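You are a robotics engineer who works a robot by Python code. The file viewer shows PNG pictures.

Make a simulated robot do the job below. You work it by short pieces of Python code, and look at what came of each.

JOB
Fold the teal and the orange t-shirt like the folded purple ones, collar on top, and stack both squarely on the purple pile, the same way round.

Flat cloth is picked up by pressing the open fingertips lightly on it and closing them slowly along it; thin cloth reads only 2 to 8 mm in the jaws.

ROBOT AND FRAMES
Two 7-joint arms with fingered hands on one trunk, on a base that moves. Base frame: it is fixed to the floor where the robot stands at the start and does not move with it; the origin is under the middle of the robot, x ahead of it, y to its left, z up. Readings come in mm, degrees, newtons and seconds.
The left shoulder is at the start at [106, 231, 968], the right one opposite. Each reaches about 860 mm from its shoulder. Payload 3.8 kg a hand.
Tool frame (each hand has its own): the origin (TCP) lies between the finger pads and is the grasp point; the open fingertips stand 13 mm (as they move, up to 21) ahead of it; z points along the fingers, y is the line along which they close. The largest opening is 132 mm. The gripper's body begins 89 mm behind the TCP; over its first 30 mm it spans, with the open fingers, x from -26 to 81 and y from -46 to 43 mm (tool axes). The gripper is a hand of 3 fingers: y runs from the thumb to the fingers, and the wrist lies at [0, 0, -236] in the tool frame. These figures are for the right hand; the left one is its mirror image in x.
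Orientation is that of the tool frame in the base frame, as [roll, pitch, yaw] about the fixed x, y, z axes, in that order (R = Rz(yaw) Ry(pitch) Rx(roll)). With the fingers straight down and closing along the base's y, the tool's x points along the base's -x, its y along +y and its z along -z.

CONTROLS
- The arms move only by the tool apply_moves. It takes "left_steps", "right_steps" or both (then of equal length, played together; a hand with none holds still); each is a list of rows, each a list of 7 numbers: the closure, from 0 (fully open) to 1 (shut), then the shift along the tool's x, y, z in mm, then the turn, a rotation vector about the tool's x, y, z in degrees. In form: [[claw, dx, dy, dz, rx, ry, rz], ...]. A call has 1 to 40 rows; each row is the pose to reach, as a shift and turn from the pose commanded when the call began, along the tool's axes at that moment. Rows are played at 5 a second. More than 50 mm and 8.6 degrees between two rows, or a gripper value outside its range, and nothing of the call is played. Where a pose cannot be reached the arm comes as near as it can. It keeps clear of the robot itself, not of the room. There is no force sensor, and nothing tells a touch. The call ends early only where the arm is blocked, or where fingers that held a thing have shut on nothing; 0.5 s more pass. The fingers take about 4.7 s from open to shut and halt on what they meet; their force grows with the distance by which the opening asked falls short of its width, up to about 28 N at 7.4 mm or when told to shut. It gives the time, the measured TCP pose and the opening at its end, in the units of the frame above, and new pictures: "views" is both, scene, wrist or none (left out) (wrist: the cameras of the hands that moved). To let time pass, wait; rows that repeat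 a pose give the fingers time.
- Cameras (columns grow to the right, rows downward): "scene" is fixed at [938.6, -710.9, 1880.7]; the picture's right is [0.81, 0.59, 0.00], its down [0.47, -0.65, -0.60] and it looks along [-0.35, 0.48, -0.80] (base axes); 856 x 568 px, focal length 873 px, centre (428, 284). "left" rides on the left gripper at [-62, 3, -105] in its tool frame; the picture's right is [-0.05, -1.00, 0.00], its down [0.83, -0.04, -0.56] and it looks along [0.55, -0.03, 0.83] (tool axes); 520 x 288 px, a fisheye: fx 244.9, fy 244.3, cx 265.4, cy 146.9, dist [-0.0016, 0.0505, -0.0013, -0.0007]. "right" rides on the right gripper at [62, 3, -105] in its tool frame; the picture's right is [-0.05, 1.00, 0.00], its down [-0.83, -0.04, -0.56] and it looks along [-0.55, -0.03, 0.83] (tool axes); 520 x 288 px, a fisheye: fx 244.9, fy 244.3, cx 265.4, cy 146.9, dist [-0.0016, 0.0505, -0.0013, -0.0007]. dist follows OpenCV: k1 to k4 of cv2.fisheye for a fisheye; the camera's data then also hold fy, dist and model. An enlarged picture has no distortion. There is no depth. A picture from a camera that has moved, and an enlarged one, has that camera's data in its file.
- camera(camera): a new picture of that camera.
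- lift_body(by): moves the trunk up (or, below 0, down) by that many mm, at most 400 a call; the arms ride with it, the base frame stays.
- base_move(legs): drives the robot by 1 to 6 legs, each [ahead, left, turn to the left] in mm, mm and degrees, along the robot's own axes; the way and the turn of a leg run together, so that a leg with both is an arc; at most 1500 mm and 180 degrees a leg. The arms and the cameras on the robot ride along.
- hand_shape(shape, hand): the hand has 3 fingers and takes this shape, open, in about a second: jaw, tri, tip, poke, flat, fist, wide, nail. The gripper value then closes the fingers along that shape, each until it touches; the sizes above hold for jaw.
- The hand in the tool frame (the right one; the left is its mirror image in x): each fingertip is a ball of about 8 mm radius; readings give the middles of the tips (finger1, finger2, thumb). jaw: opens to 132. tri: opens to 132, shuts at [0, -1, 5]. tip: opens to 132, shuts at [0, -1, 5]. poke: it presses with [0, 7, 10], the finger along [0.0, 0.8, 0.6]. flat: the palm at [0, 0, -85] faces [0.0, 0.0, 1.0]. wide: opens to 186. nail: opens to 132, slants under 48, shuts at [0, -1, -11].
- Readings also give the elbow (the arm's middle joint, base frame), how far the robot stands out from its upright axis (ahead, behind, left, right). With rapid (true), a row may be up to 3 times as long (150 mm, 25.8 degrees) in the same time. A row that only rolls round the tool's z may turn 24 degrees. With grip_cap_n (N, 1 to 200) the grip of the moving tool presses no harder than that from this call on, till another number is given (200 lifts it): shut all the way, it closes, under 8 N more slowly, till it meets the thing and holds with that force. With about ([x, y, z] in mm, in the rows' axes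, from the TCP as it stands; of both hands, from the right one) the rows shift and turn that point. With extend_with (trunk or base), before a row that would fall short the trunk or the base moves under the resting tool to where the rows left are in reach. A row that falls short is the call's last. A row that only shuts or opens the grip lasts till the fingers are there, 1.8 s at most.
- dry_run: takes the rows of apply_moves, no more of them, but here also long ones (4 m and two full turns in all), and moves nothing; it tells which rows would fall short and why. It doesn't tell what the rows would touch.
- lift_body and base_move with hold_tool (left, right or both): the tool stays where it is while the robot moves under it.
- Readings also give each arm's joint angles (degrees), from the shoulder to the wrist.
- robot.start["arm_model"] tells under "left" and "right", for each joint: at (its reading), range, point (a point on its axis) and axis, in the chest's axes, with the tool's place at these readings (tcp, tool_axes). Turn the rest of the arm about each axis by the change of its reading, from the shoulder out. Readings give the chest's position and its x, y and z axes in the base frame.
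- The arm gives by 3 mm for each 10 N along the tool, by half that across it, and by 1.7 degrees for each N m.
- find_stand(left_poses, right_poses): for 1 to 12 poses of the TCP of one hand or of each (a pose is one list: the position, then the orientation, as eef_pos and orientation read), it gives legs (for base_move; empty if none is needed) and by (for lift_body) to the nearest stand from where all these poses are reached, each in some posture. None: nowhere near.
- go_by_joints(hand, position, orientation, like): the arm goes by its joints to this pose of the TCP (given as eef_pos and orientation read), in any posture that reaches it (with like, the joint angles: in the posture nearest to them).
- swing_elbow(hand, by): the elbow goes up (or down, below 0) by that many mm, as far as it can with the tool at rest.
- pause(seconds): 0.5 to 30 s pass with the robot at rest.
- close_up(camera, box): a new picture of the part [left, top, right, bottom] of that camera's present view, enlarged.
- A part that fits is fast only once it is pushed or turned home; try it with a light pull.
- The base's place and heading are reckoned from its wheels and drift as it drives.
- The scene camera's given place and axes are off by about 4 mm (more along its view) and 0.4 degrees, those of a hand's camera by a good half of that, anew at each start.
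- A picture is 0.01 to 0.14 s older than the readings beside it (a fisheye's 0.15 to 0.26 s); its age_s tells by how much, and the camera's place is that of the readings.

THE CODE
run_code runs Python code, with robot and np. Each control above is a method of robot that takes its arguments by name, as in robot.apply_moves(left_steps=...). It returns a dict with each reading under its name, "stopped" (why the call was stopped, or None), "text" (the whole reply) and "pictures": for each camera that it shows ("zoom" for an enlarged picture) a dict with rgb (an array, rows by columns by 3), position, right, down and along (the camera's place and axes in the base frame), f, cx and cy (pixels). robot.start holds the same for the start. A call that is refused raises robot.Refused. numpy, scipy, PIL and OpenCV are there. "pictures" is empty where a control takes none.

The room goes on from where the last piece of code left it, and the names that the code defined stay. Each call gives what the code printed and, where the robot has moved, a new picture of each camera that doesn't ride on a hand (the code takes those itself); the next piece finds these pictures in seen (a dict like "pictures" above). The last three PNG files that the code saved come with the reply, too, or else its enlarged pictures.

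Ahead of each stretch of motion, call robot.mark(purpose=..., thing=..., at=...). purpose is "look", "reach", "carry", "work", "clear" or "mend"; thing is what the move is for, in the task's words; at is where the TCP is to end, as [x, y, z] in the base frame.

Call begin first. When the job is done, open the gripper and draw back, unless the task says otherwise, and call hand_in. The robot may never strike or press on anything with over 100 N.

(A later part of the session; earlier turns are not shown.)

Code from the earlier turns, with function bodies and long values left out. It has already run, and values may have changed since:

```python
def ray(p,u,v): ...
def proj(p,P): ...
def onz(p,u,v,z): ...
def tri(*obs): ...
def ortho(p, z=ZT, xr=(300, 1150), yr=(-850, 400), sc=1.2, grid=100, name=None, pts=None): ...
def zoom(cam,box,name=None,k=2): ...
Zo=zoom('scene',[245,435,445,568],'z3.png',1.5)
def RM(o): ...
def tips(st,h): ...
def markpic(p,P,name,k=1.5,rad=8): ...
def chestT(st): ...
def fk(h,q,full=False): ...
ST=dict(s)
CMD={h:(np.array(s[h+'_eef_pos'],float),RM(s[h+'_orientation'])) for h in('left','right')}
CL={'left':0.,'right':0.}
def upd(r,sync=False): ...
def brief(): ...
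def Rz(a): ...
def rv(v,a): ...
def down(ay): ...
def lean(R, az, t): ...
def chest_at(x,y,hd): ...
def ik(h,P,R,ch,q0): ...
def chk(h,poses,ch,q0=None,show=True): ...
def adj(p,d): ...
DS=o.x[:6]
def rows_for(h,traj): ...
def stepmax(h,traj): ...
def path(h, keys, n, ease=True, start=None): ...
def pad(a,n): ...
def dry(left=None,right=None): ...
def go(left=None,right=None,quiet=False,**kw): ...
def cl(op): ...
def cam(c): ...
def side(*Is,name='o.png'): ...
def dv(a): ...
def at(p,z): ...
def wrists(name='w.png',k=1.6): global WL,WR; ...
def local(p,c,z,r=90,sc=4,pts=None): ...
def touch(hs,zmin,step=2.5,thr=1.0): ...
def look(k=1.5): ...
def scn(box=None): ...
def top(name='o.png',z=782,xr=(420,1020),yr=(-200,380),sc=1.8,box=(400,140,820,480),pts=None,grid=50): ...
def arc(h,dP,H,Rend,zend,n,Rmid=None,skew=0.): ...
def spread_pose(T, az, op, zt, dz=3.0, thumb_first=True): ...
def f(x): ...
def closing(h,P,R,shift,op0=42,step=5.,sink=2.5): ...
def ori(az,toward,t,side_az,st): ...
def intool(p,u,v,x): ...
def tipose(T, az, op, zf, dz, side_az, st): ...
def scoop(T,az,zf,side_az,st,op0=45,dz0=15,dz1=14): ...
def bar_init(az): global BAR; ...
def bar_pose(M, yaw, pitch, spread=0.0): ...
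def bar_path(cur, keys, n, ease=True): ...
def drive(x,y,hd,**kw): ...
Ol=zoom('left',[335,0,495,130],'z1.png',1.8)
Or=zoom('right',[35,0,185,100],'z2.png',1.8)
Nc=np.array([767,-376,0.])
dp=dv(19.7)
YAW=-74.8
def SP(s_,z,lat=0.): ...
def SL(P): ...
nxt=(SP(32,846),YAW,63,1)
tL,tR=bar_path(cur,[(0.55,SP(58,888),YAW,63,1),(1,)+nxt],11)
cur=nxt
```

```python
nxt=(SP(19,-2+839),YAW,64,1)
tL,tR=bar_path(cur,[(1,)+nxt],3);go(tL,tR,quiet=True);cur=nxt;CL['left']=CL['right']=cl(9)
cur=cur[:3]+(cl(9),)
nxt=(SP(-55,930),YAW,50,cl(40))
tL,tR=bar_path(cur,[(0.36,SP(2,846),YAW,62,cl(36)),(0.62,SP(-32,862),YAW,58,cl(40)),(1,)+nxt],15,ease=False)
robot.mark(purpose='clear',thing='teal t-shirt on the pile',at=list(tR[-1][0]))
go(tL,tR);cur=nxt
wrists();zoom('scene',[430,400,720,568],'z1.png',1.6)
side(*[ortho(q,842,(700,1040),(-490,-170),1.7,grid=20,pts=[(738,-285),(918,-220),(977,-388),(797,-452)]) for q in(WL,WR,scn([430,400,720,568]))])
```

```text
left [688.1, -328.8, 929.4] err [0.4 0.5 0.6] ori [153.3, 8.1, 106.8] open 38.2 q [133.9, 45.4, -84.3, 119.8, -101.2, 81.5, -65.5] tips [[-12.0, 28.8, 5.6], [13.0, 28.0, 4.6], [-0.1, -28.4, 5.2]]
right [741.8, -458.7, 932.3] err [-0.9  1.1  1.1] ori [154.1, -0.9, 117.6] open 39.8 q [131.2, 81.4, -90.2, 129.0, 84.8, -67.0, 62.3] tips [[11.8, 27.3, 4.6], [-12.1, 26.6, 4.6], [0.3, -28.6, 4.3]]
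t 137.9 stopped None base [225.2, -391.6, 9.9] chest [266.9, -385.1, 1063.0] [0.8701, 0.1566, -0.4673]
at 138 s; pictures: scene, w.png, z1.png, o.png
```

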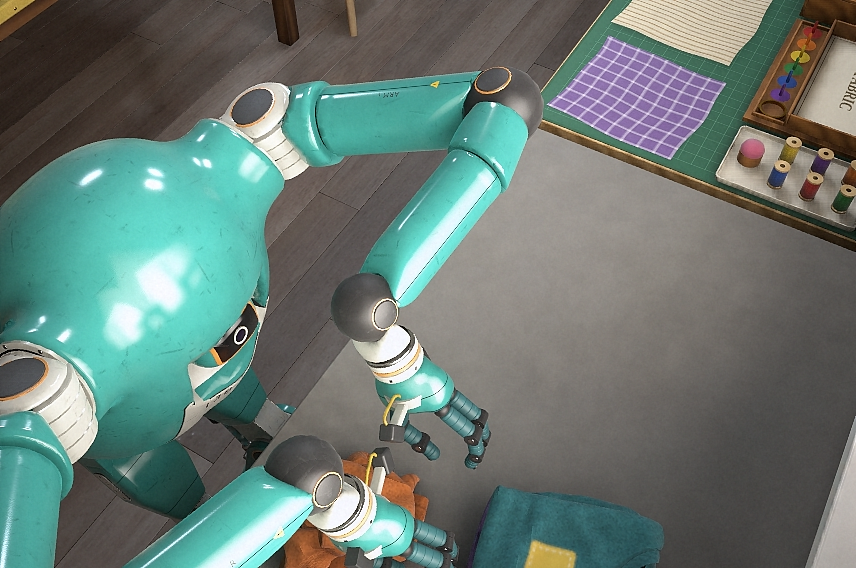

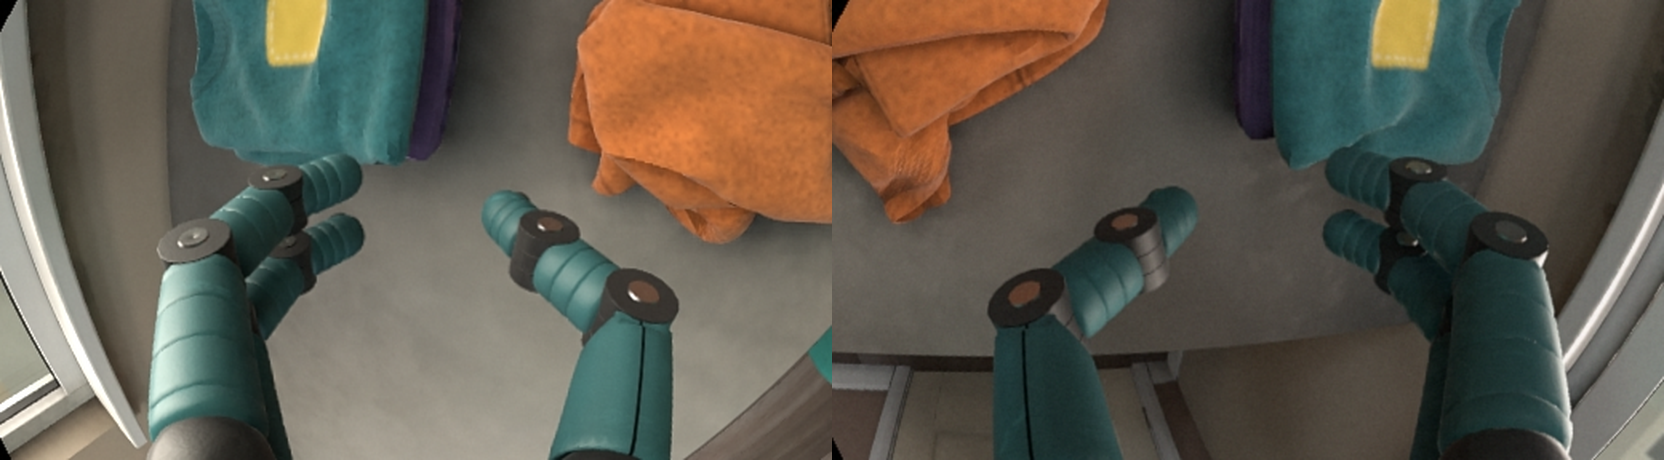

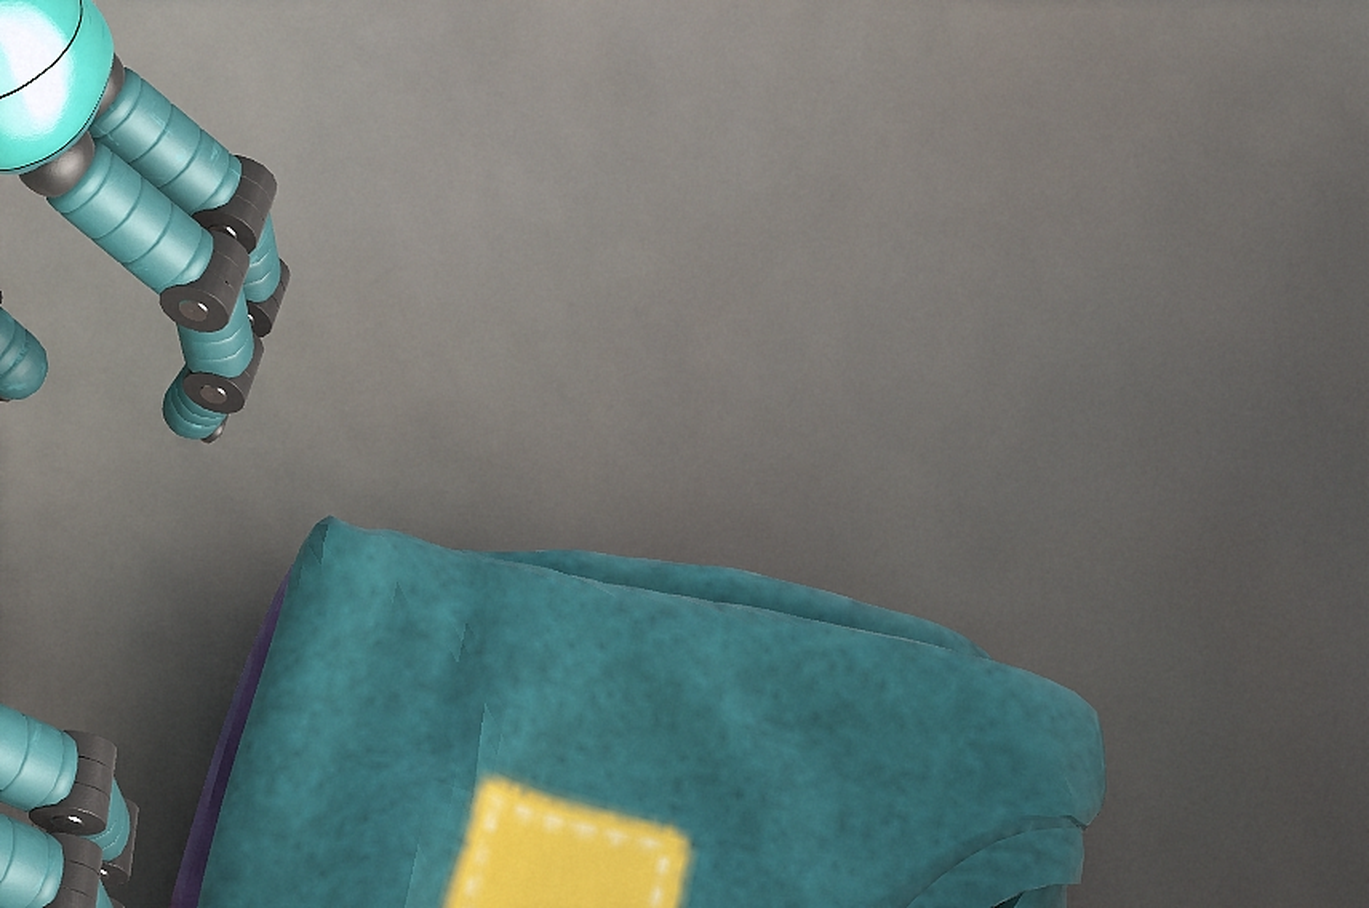

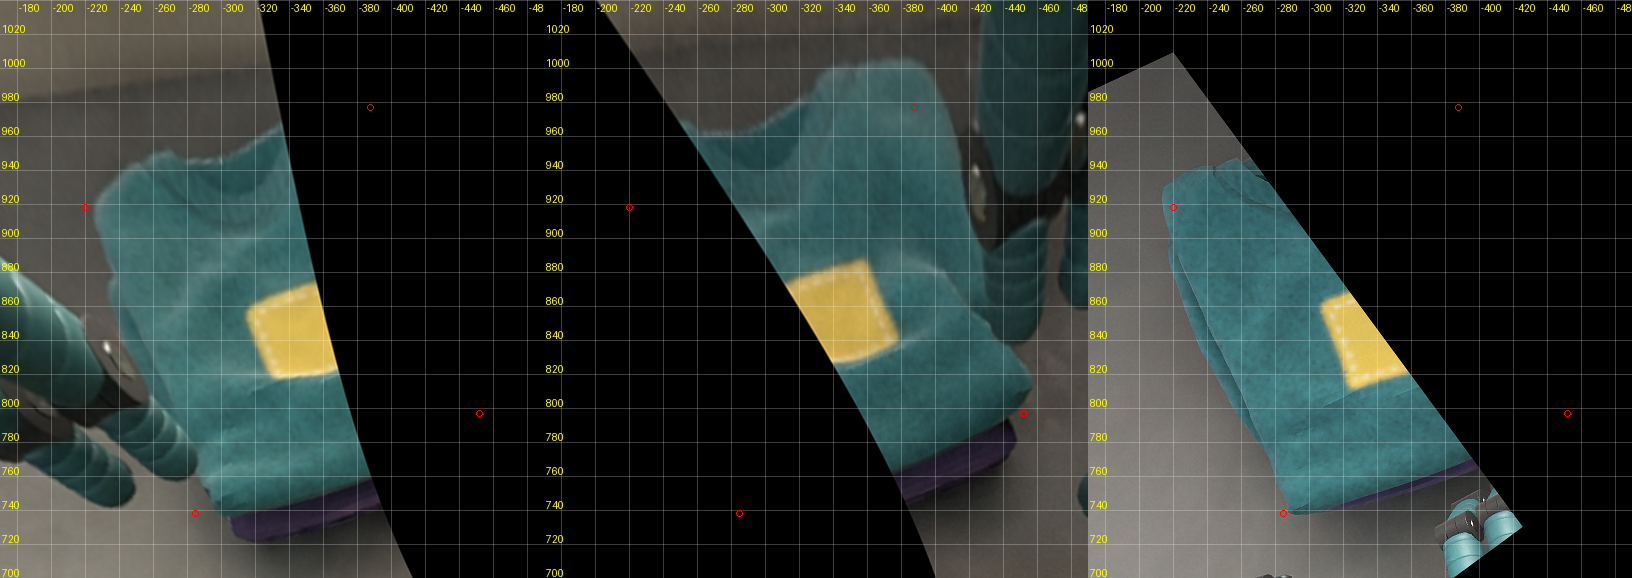

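```python
side(ortho(Ol,820,(440,740),(-620,-290),2.4,grid=20),ortho(Or,820,(440,740),(-620,-290),2.4,grid=20),name='o1.png')
ortho(adj(Zo,DS),820,(440,740),(-620,-290),3,grid=20,name='o2.png')
O3=zoom('scene',[245,440,375,568],'z1.png',1.5)
```

```text
at 138 s; pictures: o1.png, o2.png, z1.png
```

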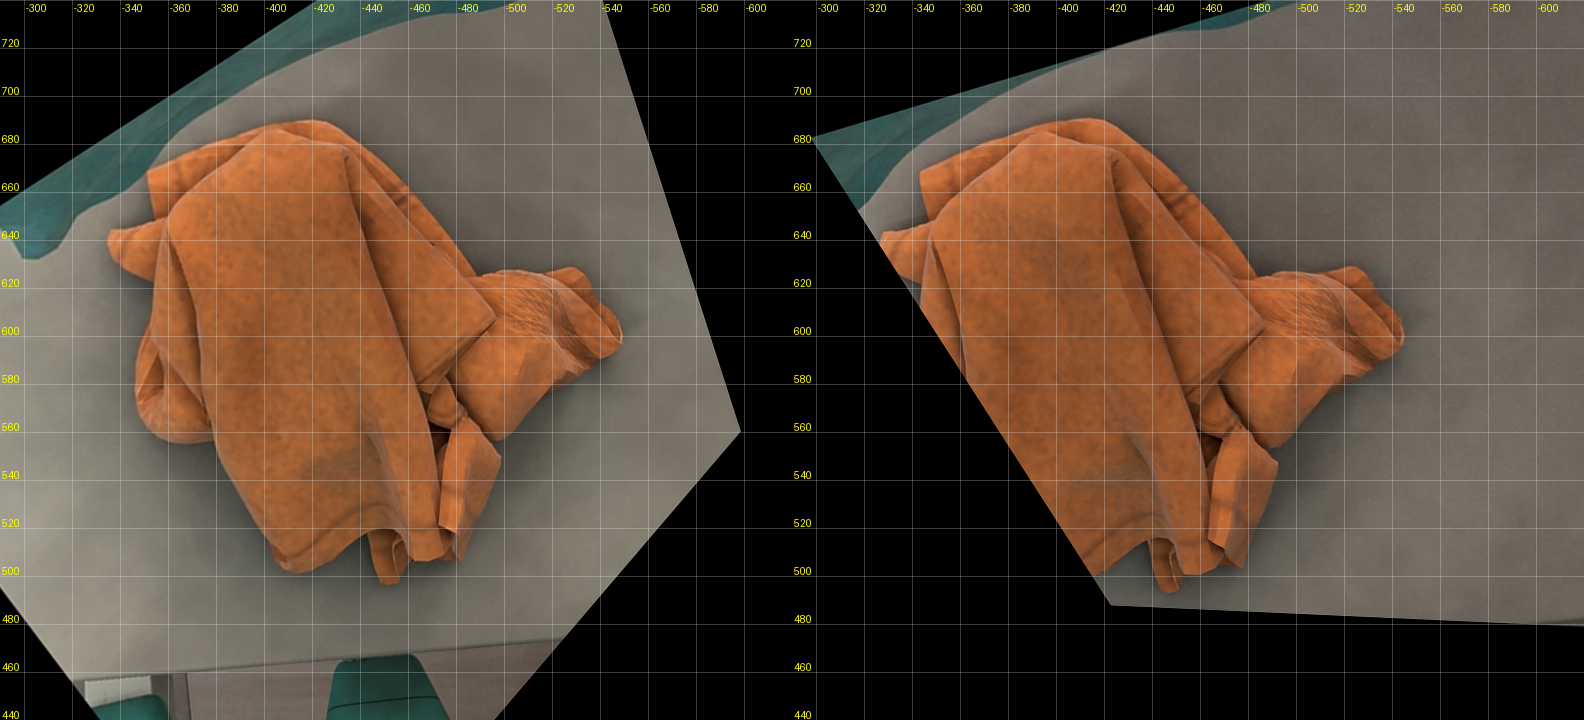

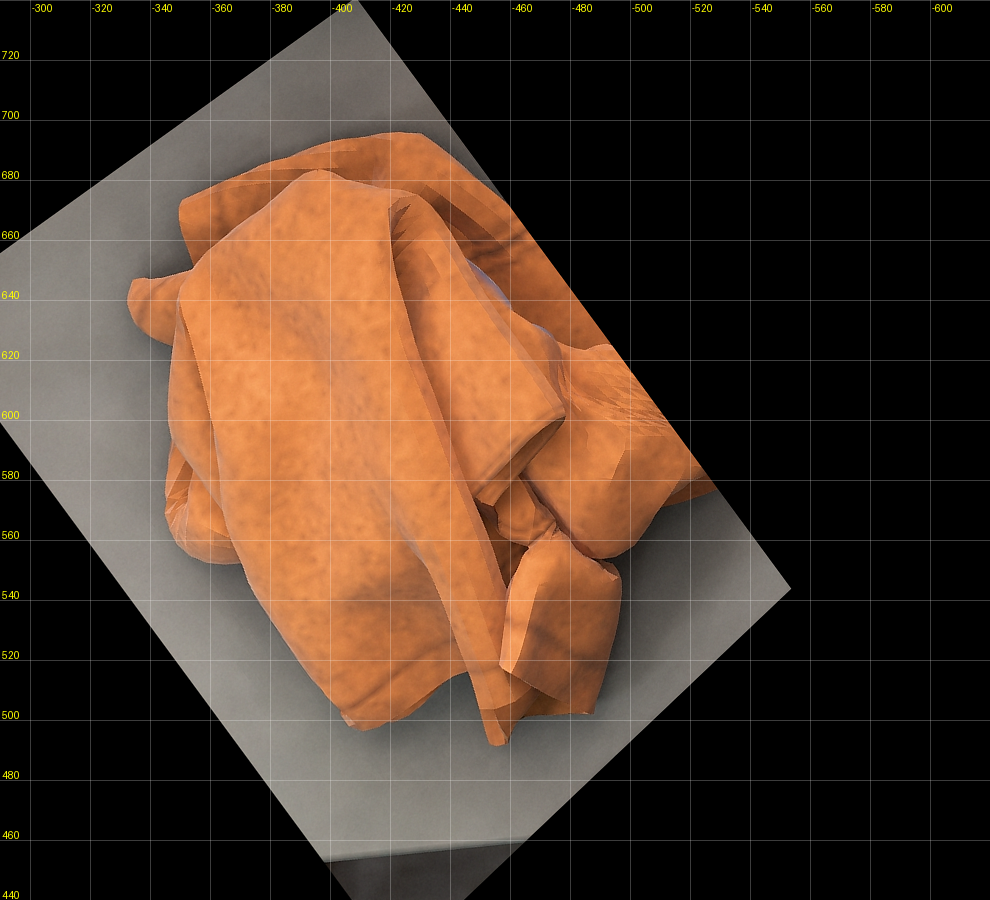

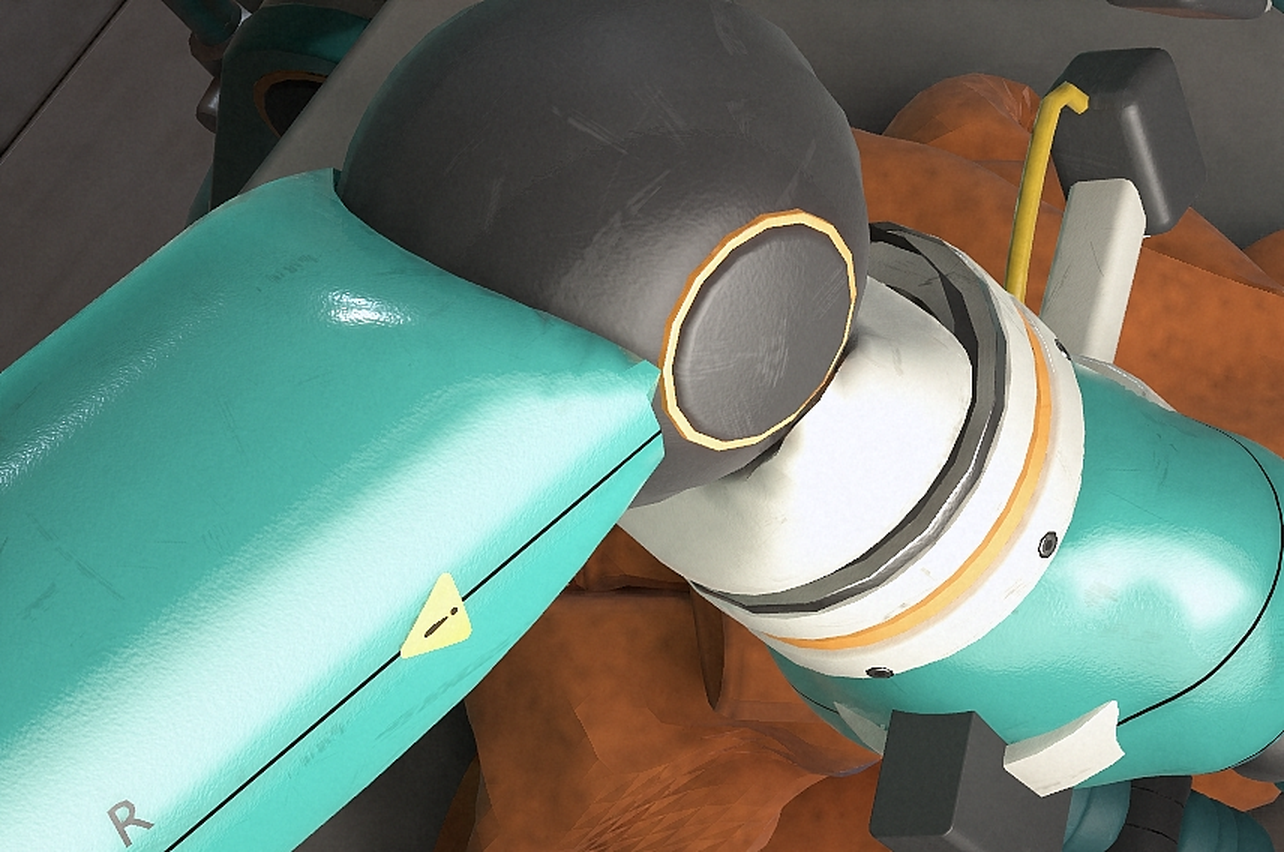

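```python
robot.mark(purpose='reach',thing='orange t-shirt (hem corner)',at=[520,-470,850])
drive(115,-400,8)
wrists()
A=zoom('left',[310,0,520,200],'z1.png',1.9);B=zoom('right',[0,0,220,200],'z2.png',1.9)
```

```text
left [585.5, -355.4, 929.4] err [2.2 1.5 0.6] ori [153.2, 8.0, 104.4] open 38.2 q [133.8, 45.3, -84.3, 119.7, -101.3, 81.5, -65.7] tips [[-12.0, 28.8, 5.6], [13.0, 28.0, 4.6], [-0.1, -28.4, 5.2]]
right [634.0, -487.0, 932.4] err [0.8 2.4 1.2] ori [154.3, -0.9, 115.4] open 39.8 q [131.1, 81.3, -90.2, 128.8, 85.0, -67.0, 62.1] tips [[11.8, 27.3, 4.6], [-12.1, 26.6, 4.6], [0.3, -28.6, 4.3]]
t 139.4 stopped None base [118.7, -401.4, 7.7] chest [161.9, -395.1, 1063.1] [0.8759, 0.1229, -0.4666]
at 139 s; pictures: scene, w.png, z1.png, z2.png
```

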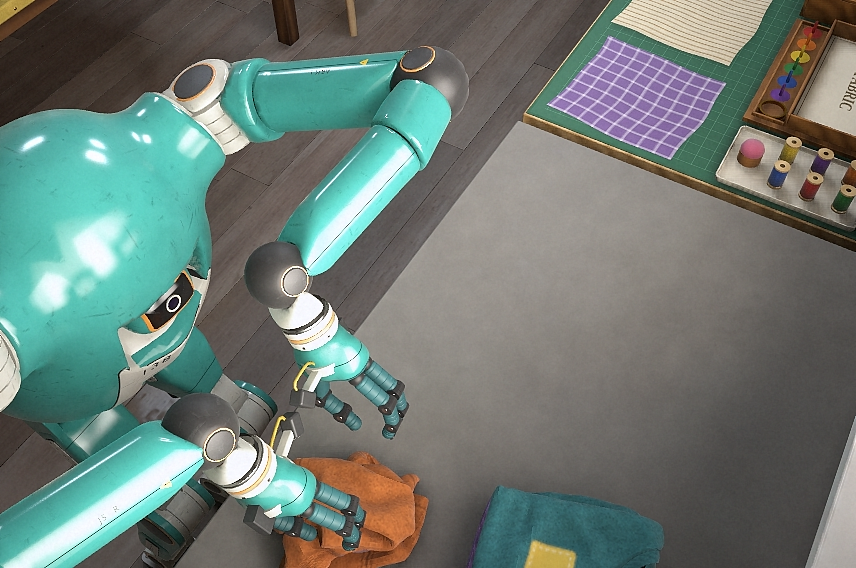

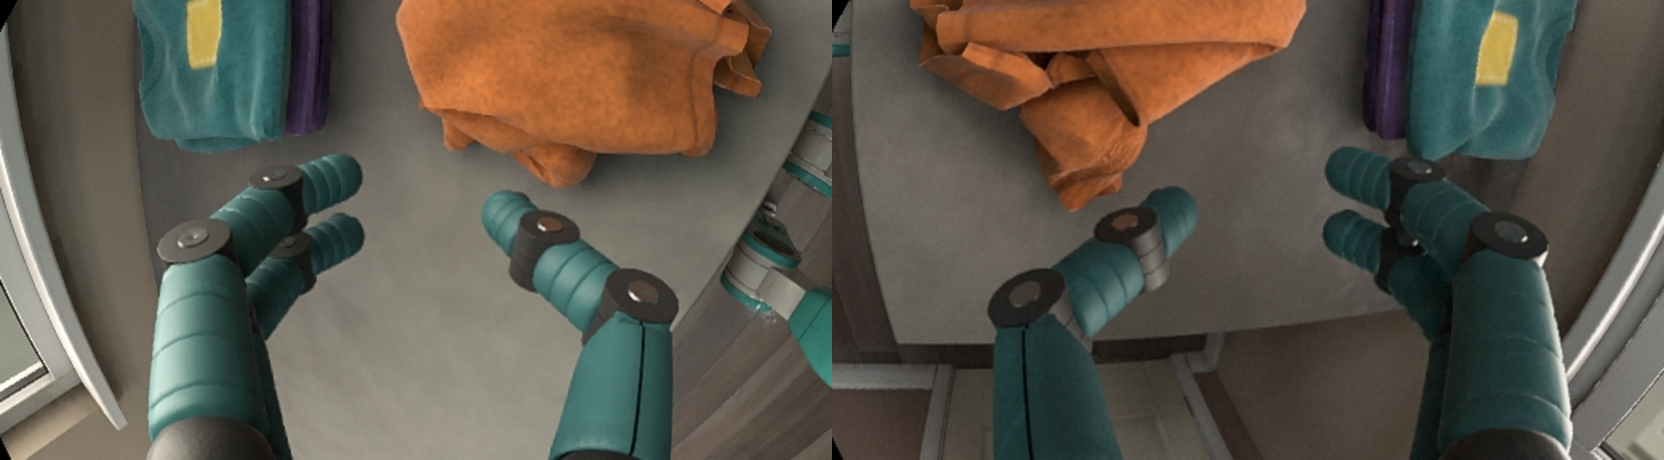

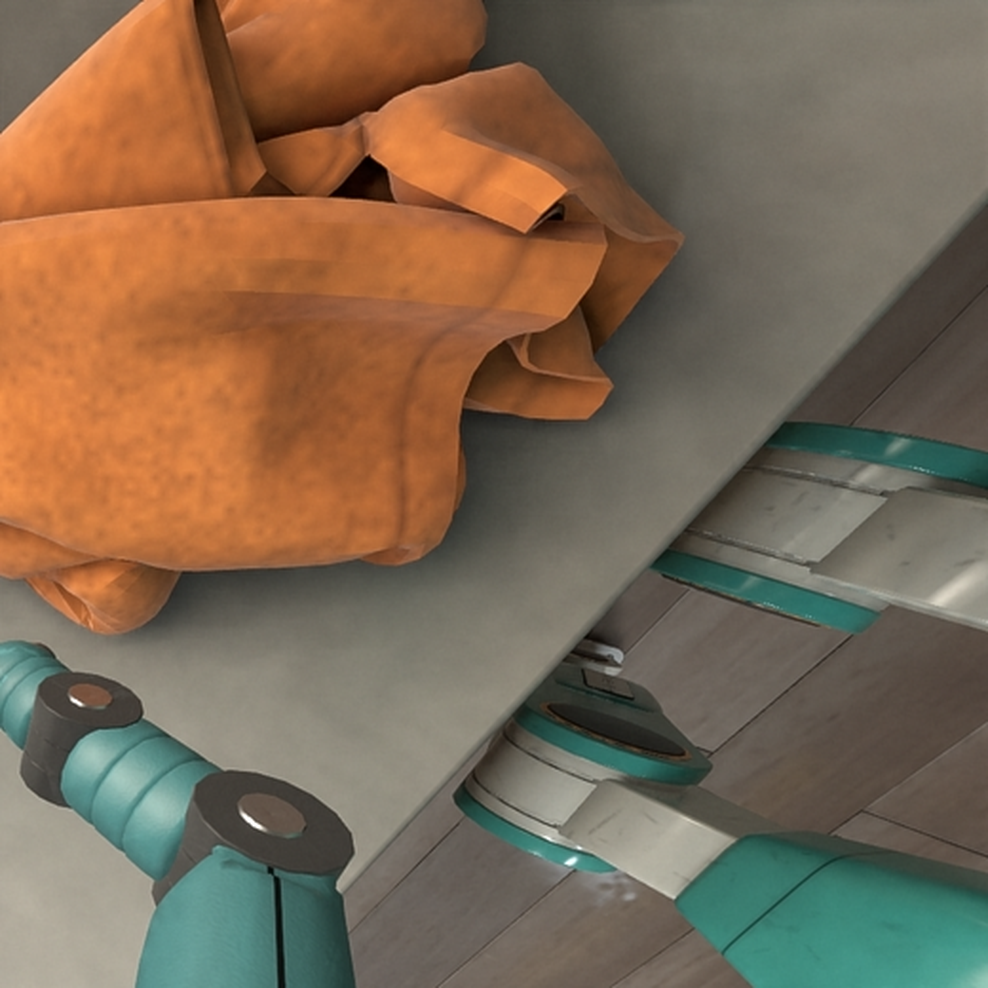

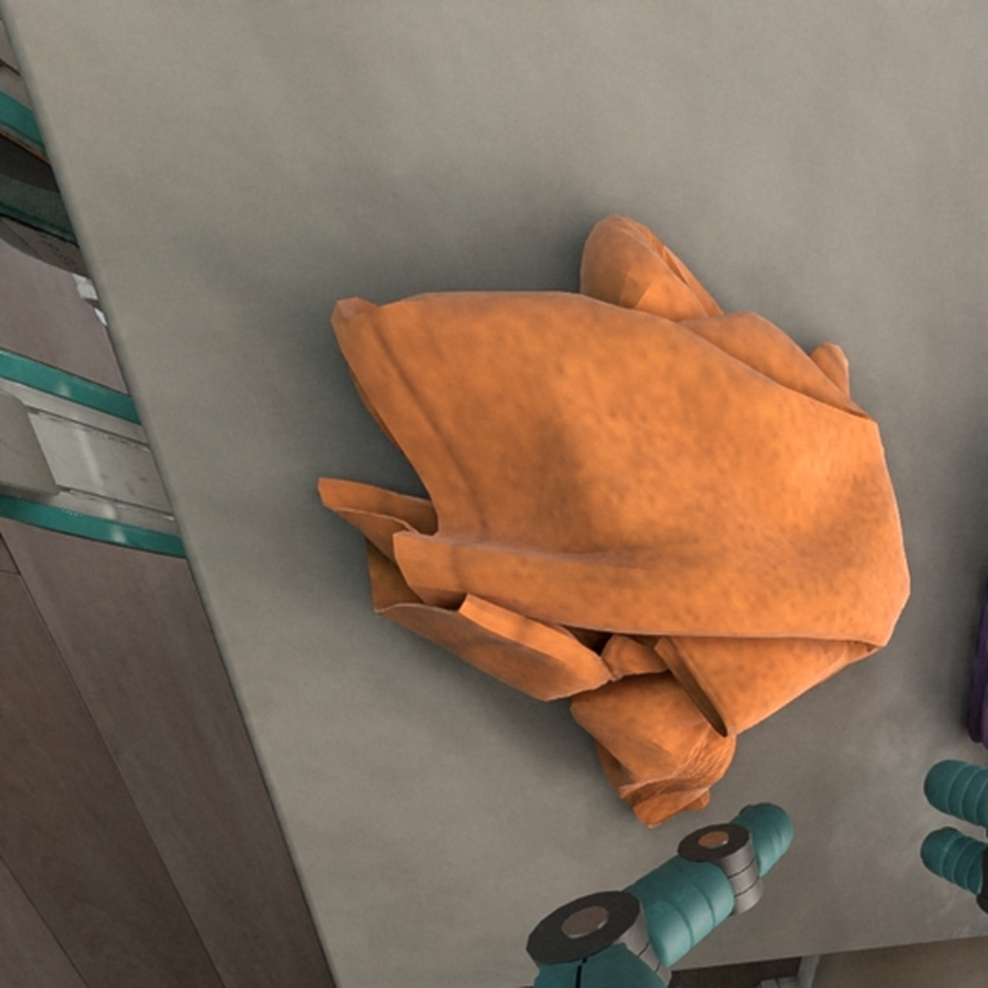

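```python
upd(robot.camera(camera='scene'),True)
Rr=lean(down(75),10,18)
tR=path('right',[(0.6,np.array([510,-490,915.]),lean(down(55),10,20),cl(40)),(1,np.array([468,-478,862.]),Rr,cl(40))],13)
tL=path('left',[(1,np.array([540,-290,935.]),lean(down(10),10,10),cl(40))],13)
dry(tL,tR);go(tL,tR)
wrists();B=zoom('right',[190,40,430,288],'z2.png',2)
```

```text
L (np.float64(7.5), np.float64(1.8))
R (np.float64(18.7), np.float64(5.1))
right hand would fall short: row 7, 8, 9, 10, 11, 12, 13 (row 7: joint 4, 6 at its end (1 is at the shoulder); short by 9.0 mm and 3.0 degrees; the last pose is in reach with the trunk moved by -100.0 mm; with extend_with the robot looks for a place from which the rows are in reach)
left fingertips at the last pose, as now bent (base frame): [[571.0, -297.0, 935.0], [567.0, -273.0, 935.0], [514.0, -295.0, 925.0]]
right fingertips at the last pose, as now bent (base frame): [[466.0, -449.0, 857.0], [488.0, -455.0, 864.0], [463.0, -506.0, 854.0]]
left [560.9, -319.6, 932.1] err [ 20.9 -29.6  -2.9] ori [162.4, 3.6, 102.4] open 38.2 q [132.4, 51.4, -81.7, 120.0, -89.7, 82.9, -76.7] tips [[-12.0, 28.8, 5.6], [13.0, 28.0, 4.6], [-0.1, -28.4, 5.2]]
right [526.3, -489.6, 919.8] err [ 58.3 -11.6  57.8] ori [163.3, 11.6, 138.1] open 39.8 q [89.5, 58.1, -32.9, 143.8, 82.7, -115.2, 53.7] tips [[11.8, 27.3, 4.6], [-12.1, 26.6, 4.6], [0.3, -28.6, 4.3]]
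t 142.7 stopped None base [118.3, -401.5, 7.7] chest [162.2, -395.2, 1063.5] [0.8759, 0.1229, -0.4665]
at 143 s; pictures: scene, w.png, z2.png
```

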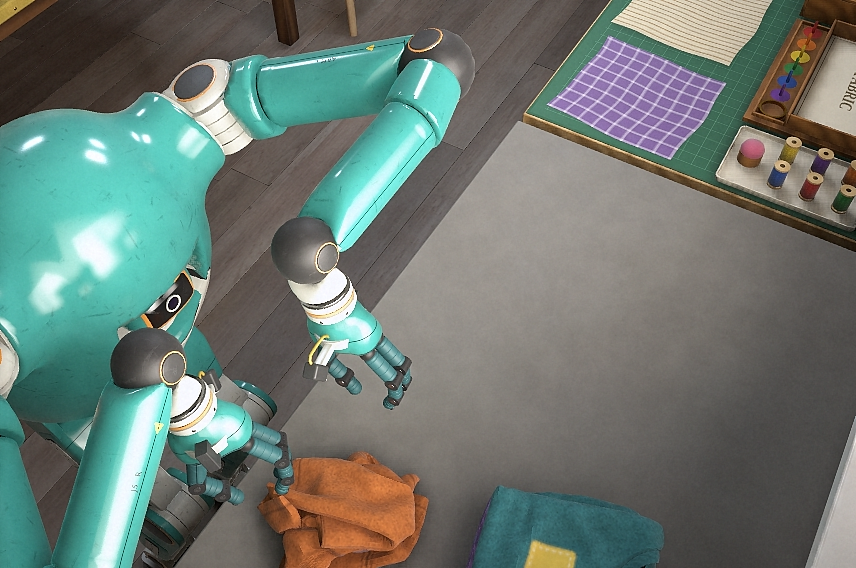

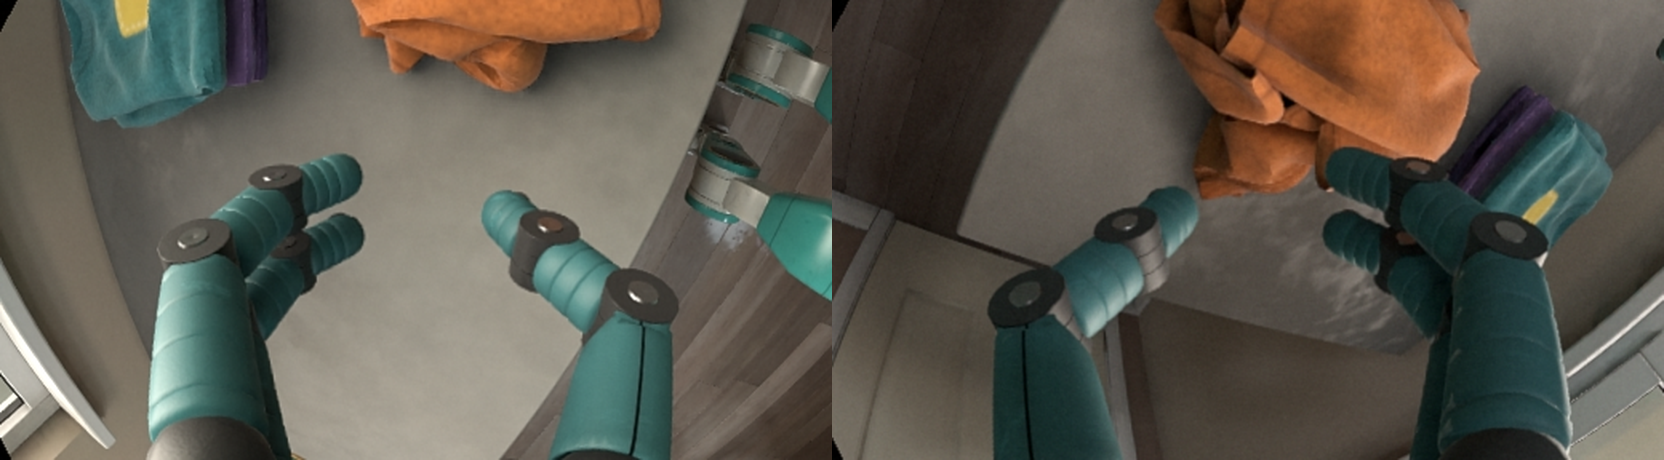

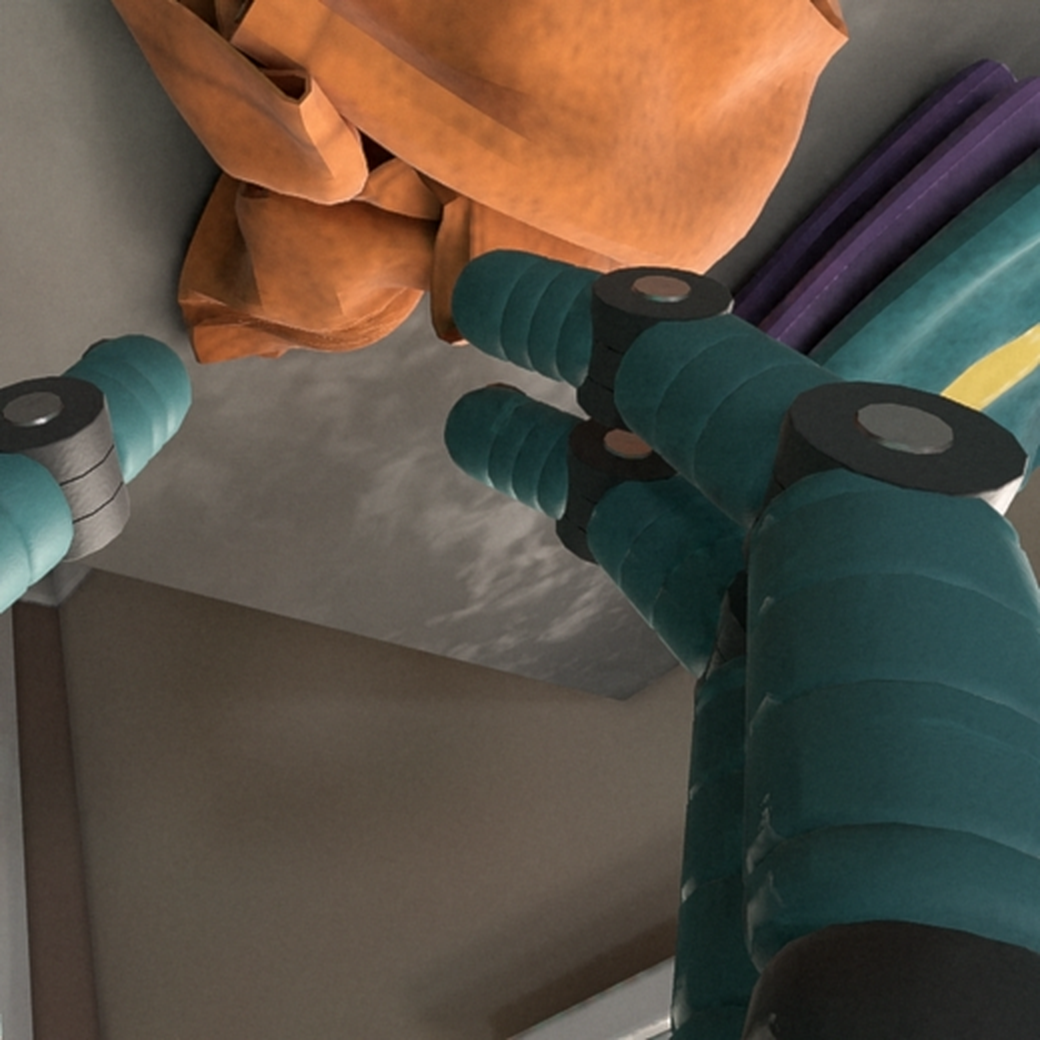

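```python
upd(robot.camera(camera='scene'),True)
def ok(left=None,right=None):
    kw={}
    for h,t in(('left',left),('right',right)):
        if t:
            kw[h+'_steps']=rows_for(h,pad(t,max(len(left or []),len(right or []))));a,b=stepmax(h,t)
            if a>49.5 or b>8.5: print('step too long',h,a,b);return False
    tx=robot.dry_run(**kw)['text']
    if 'every row is in reach' not in tx: print(tx);return False
    return True
def run(left=None,right=None,**kw):
    if not ok(left,right): raise RuntimeError('not played')
    return go(left,right,**kw)
drive(35,-412,7.7);upd(robot.camera(camera='scene'),True)
wrists();B=zoom('right',[250,0,420,170],'z2.png',2)
```

```text
left [478.9, -331.5, 931.7] err [ 0.  -2.4 -0.4] ori [162.4, 3.6, 102.3] open 38.2 q [132.4, 51.4, -81.7, 120.0, -89.7, 82.9, -76.7] tips [[-12.0, 28.8, 5.6], [13.0, 28.0, 4.6], [-0.1, -28.4, 5.2]]
right [444.1, -501.0, 919.9] err [-1.7 -1.6  0.1] ori [163.3, 11.6, 137.9] open 39.8 q [89.6, 58.2, -33.0, 143.8, 82.7, -115.2, 53.7] tips [[11.8, 27.3, 4.6], [-12.1, 26.6, 4.6], [0.3, -28.6, 4.3]]
t 144.3 stopped None base [37.0, -414.9, 8.2] chest [80.0, -406.1, 1063.2] [0.8759, 0.1217, -0.4669]
at 144 s; pictures: scene, w.png, z2.png
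```

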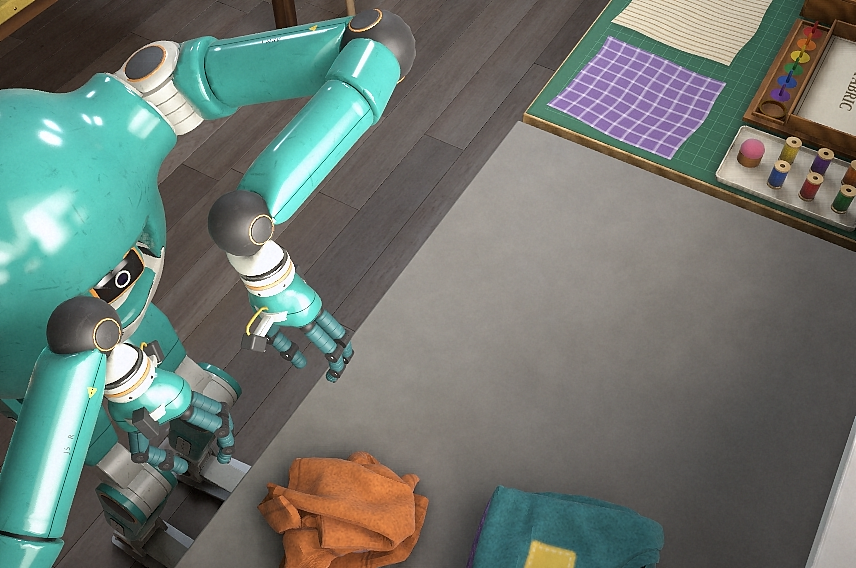

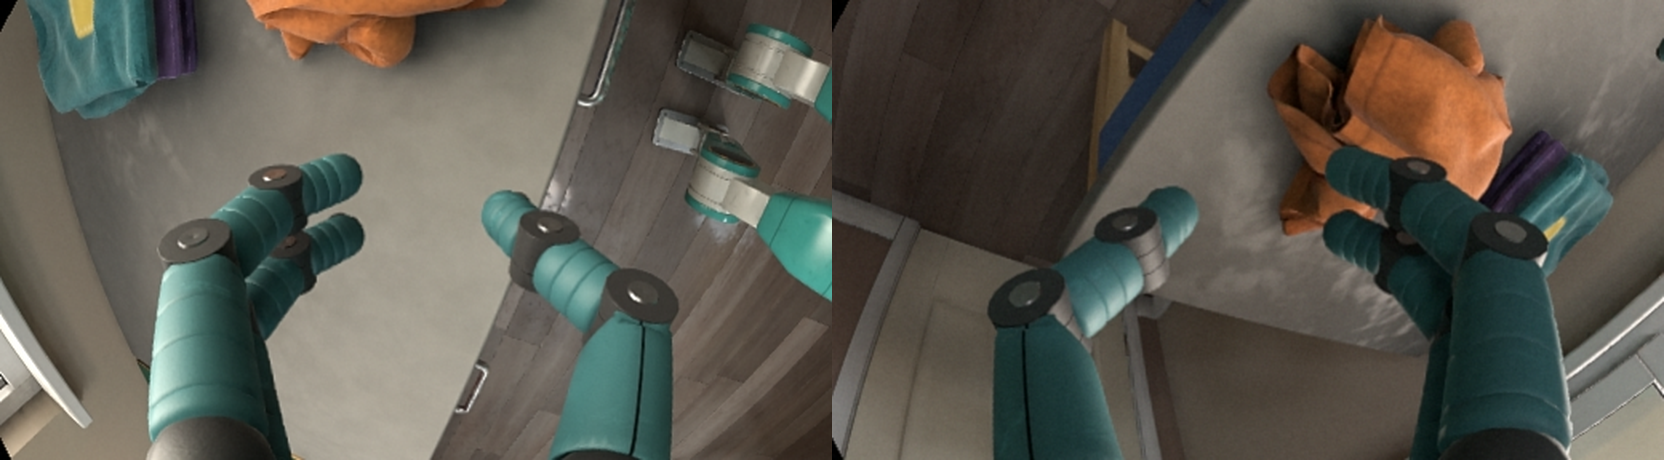

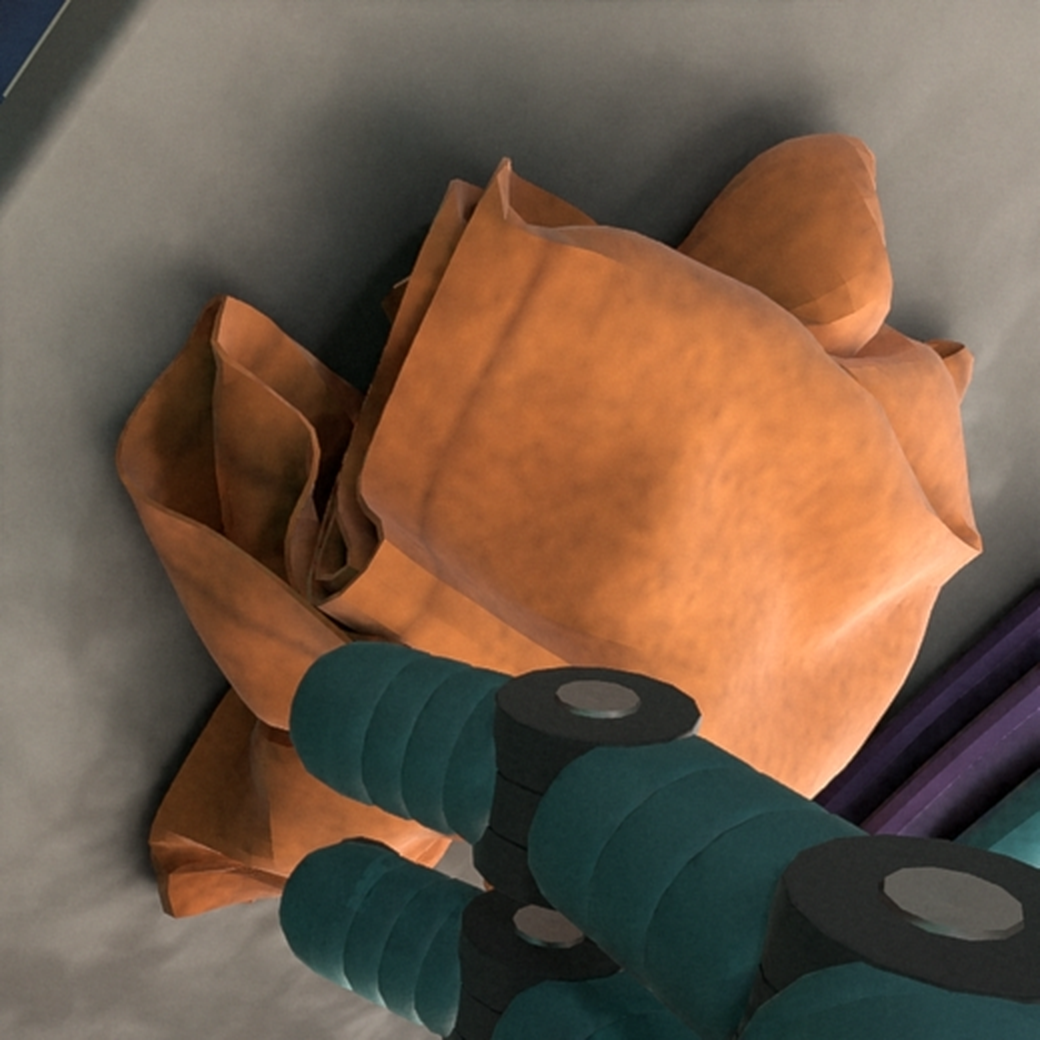

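```python
B1=zoom('right',[285,5,372,92],'z1.png',2);B2=zoom('right',[270,35,357,122],'z2.png',2);O3=zoom('scene',[250,440,393,535],'z3.png',1.5)
```

```text
at 144 s; pictures: z1.png, z2.png, z3.png
```

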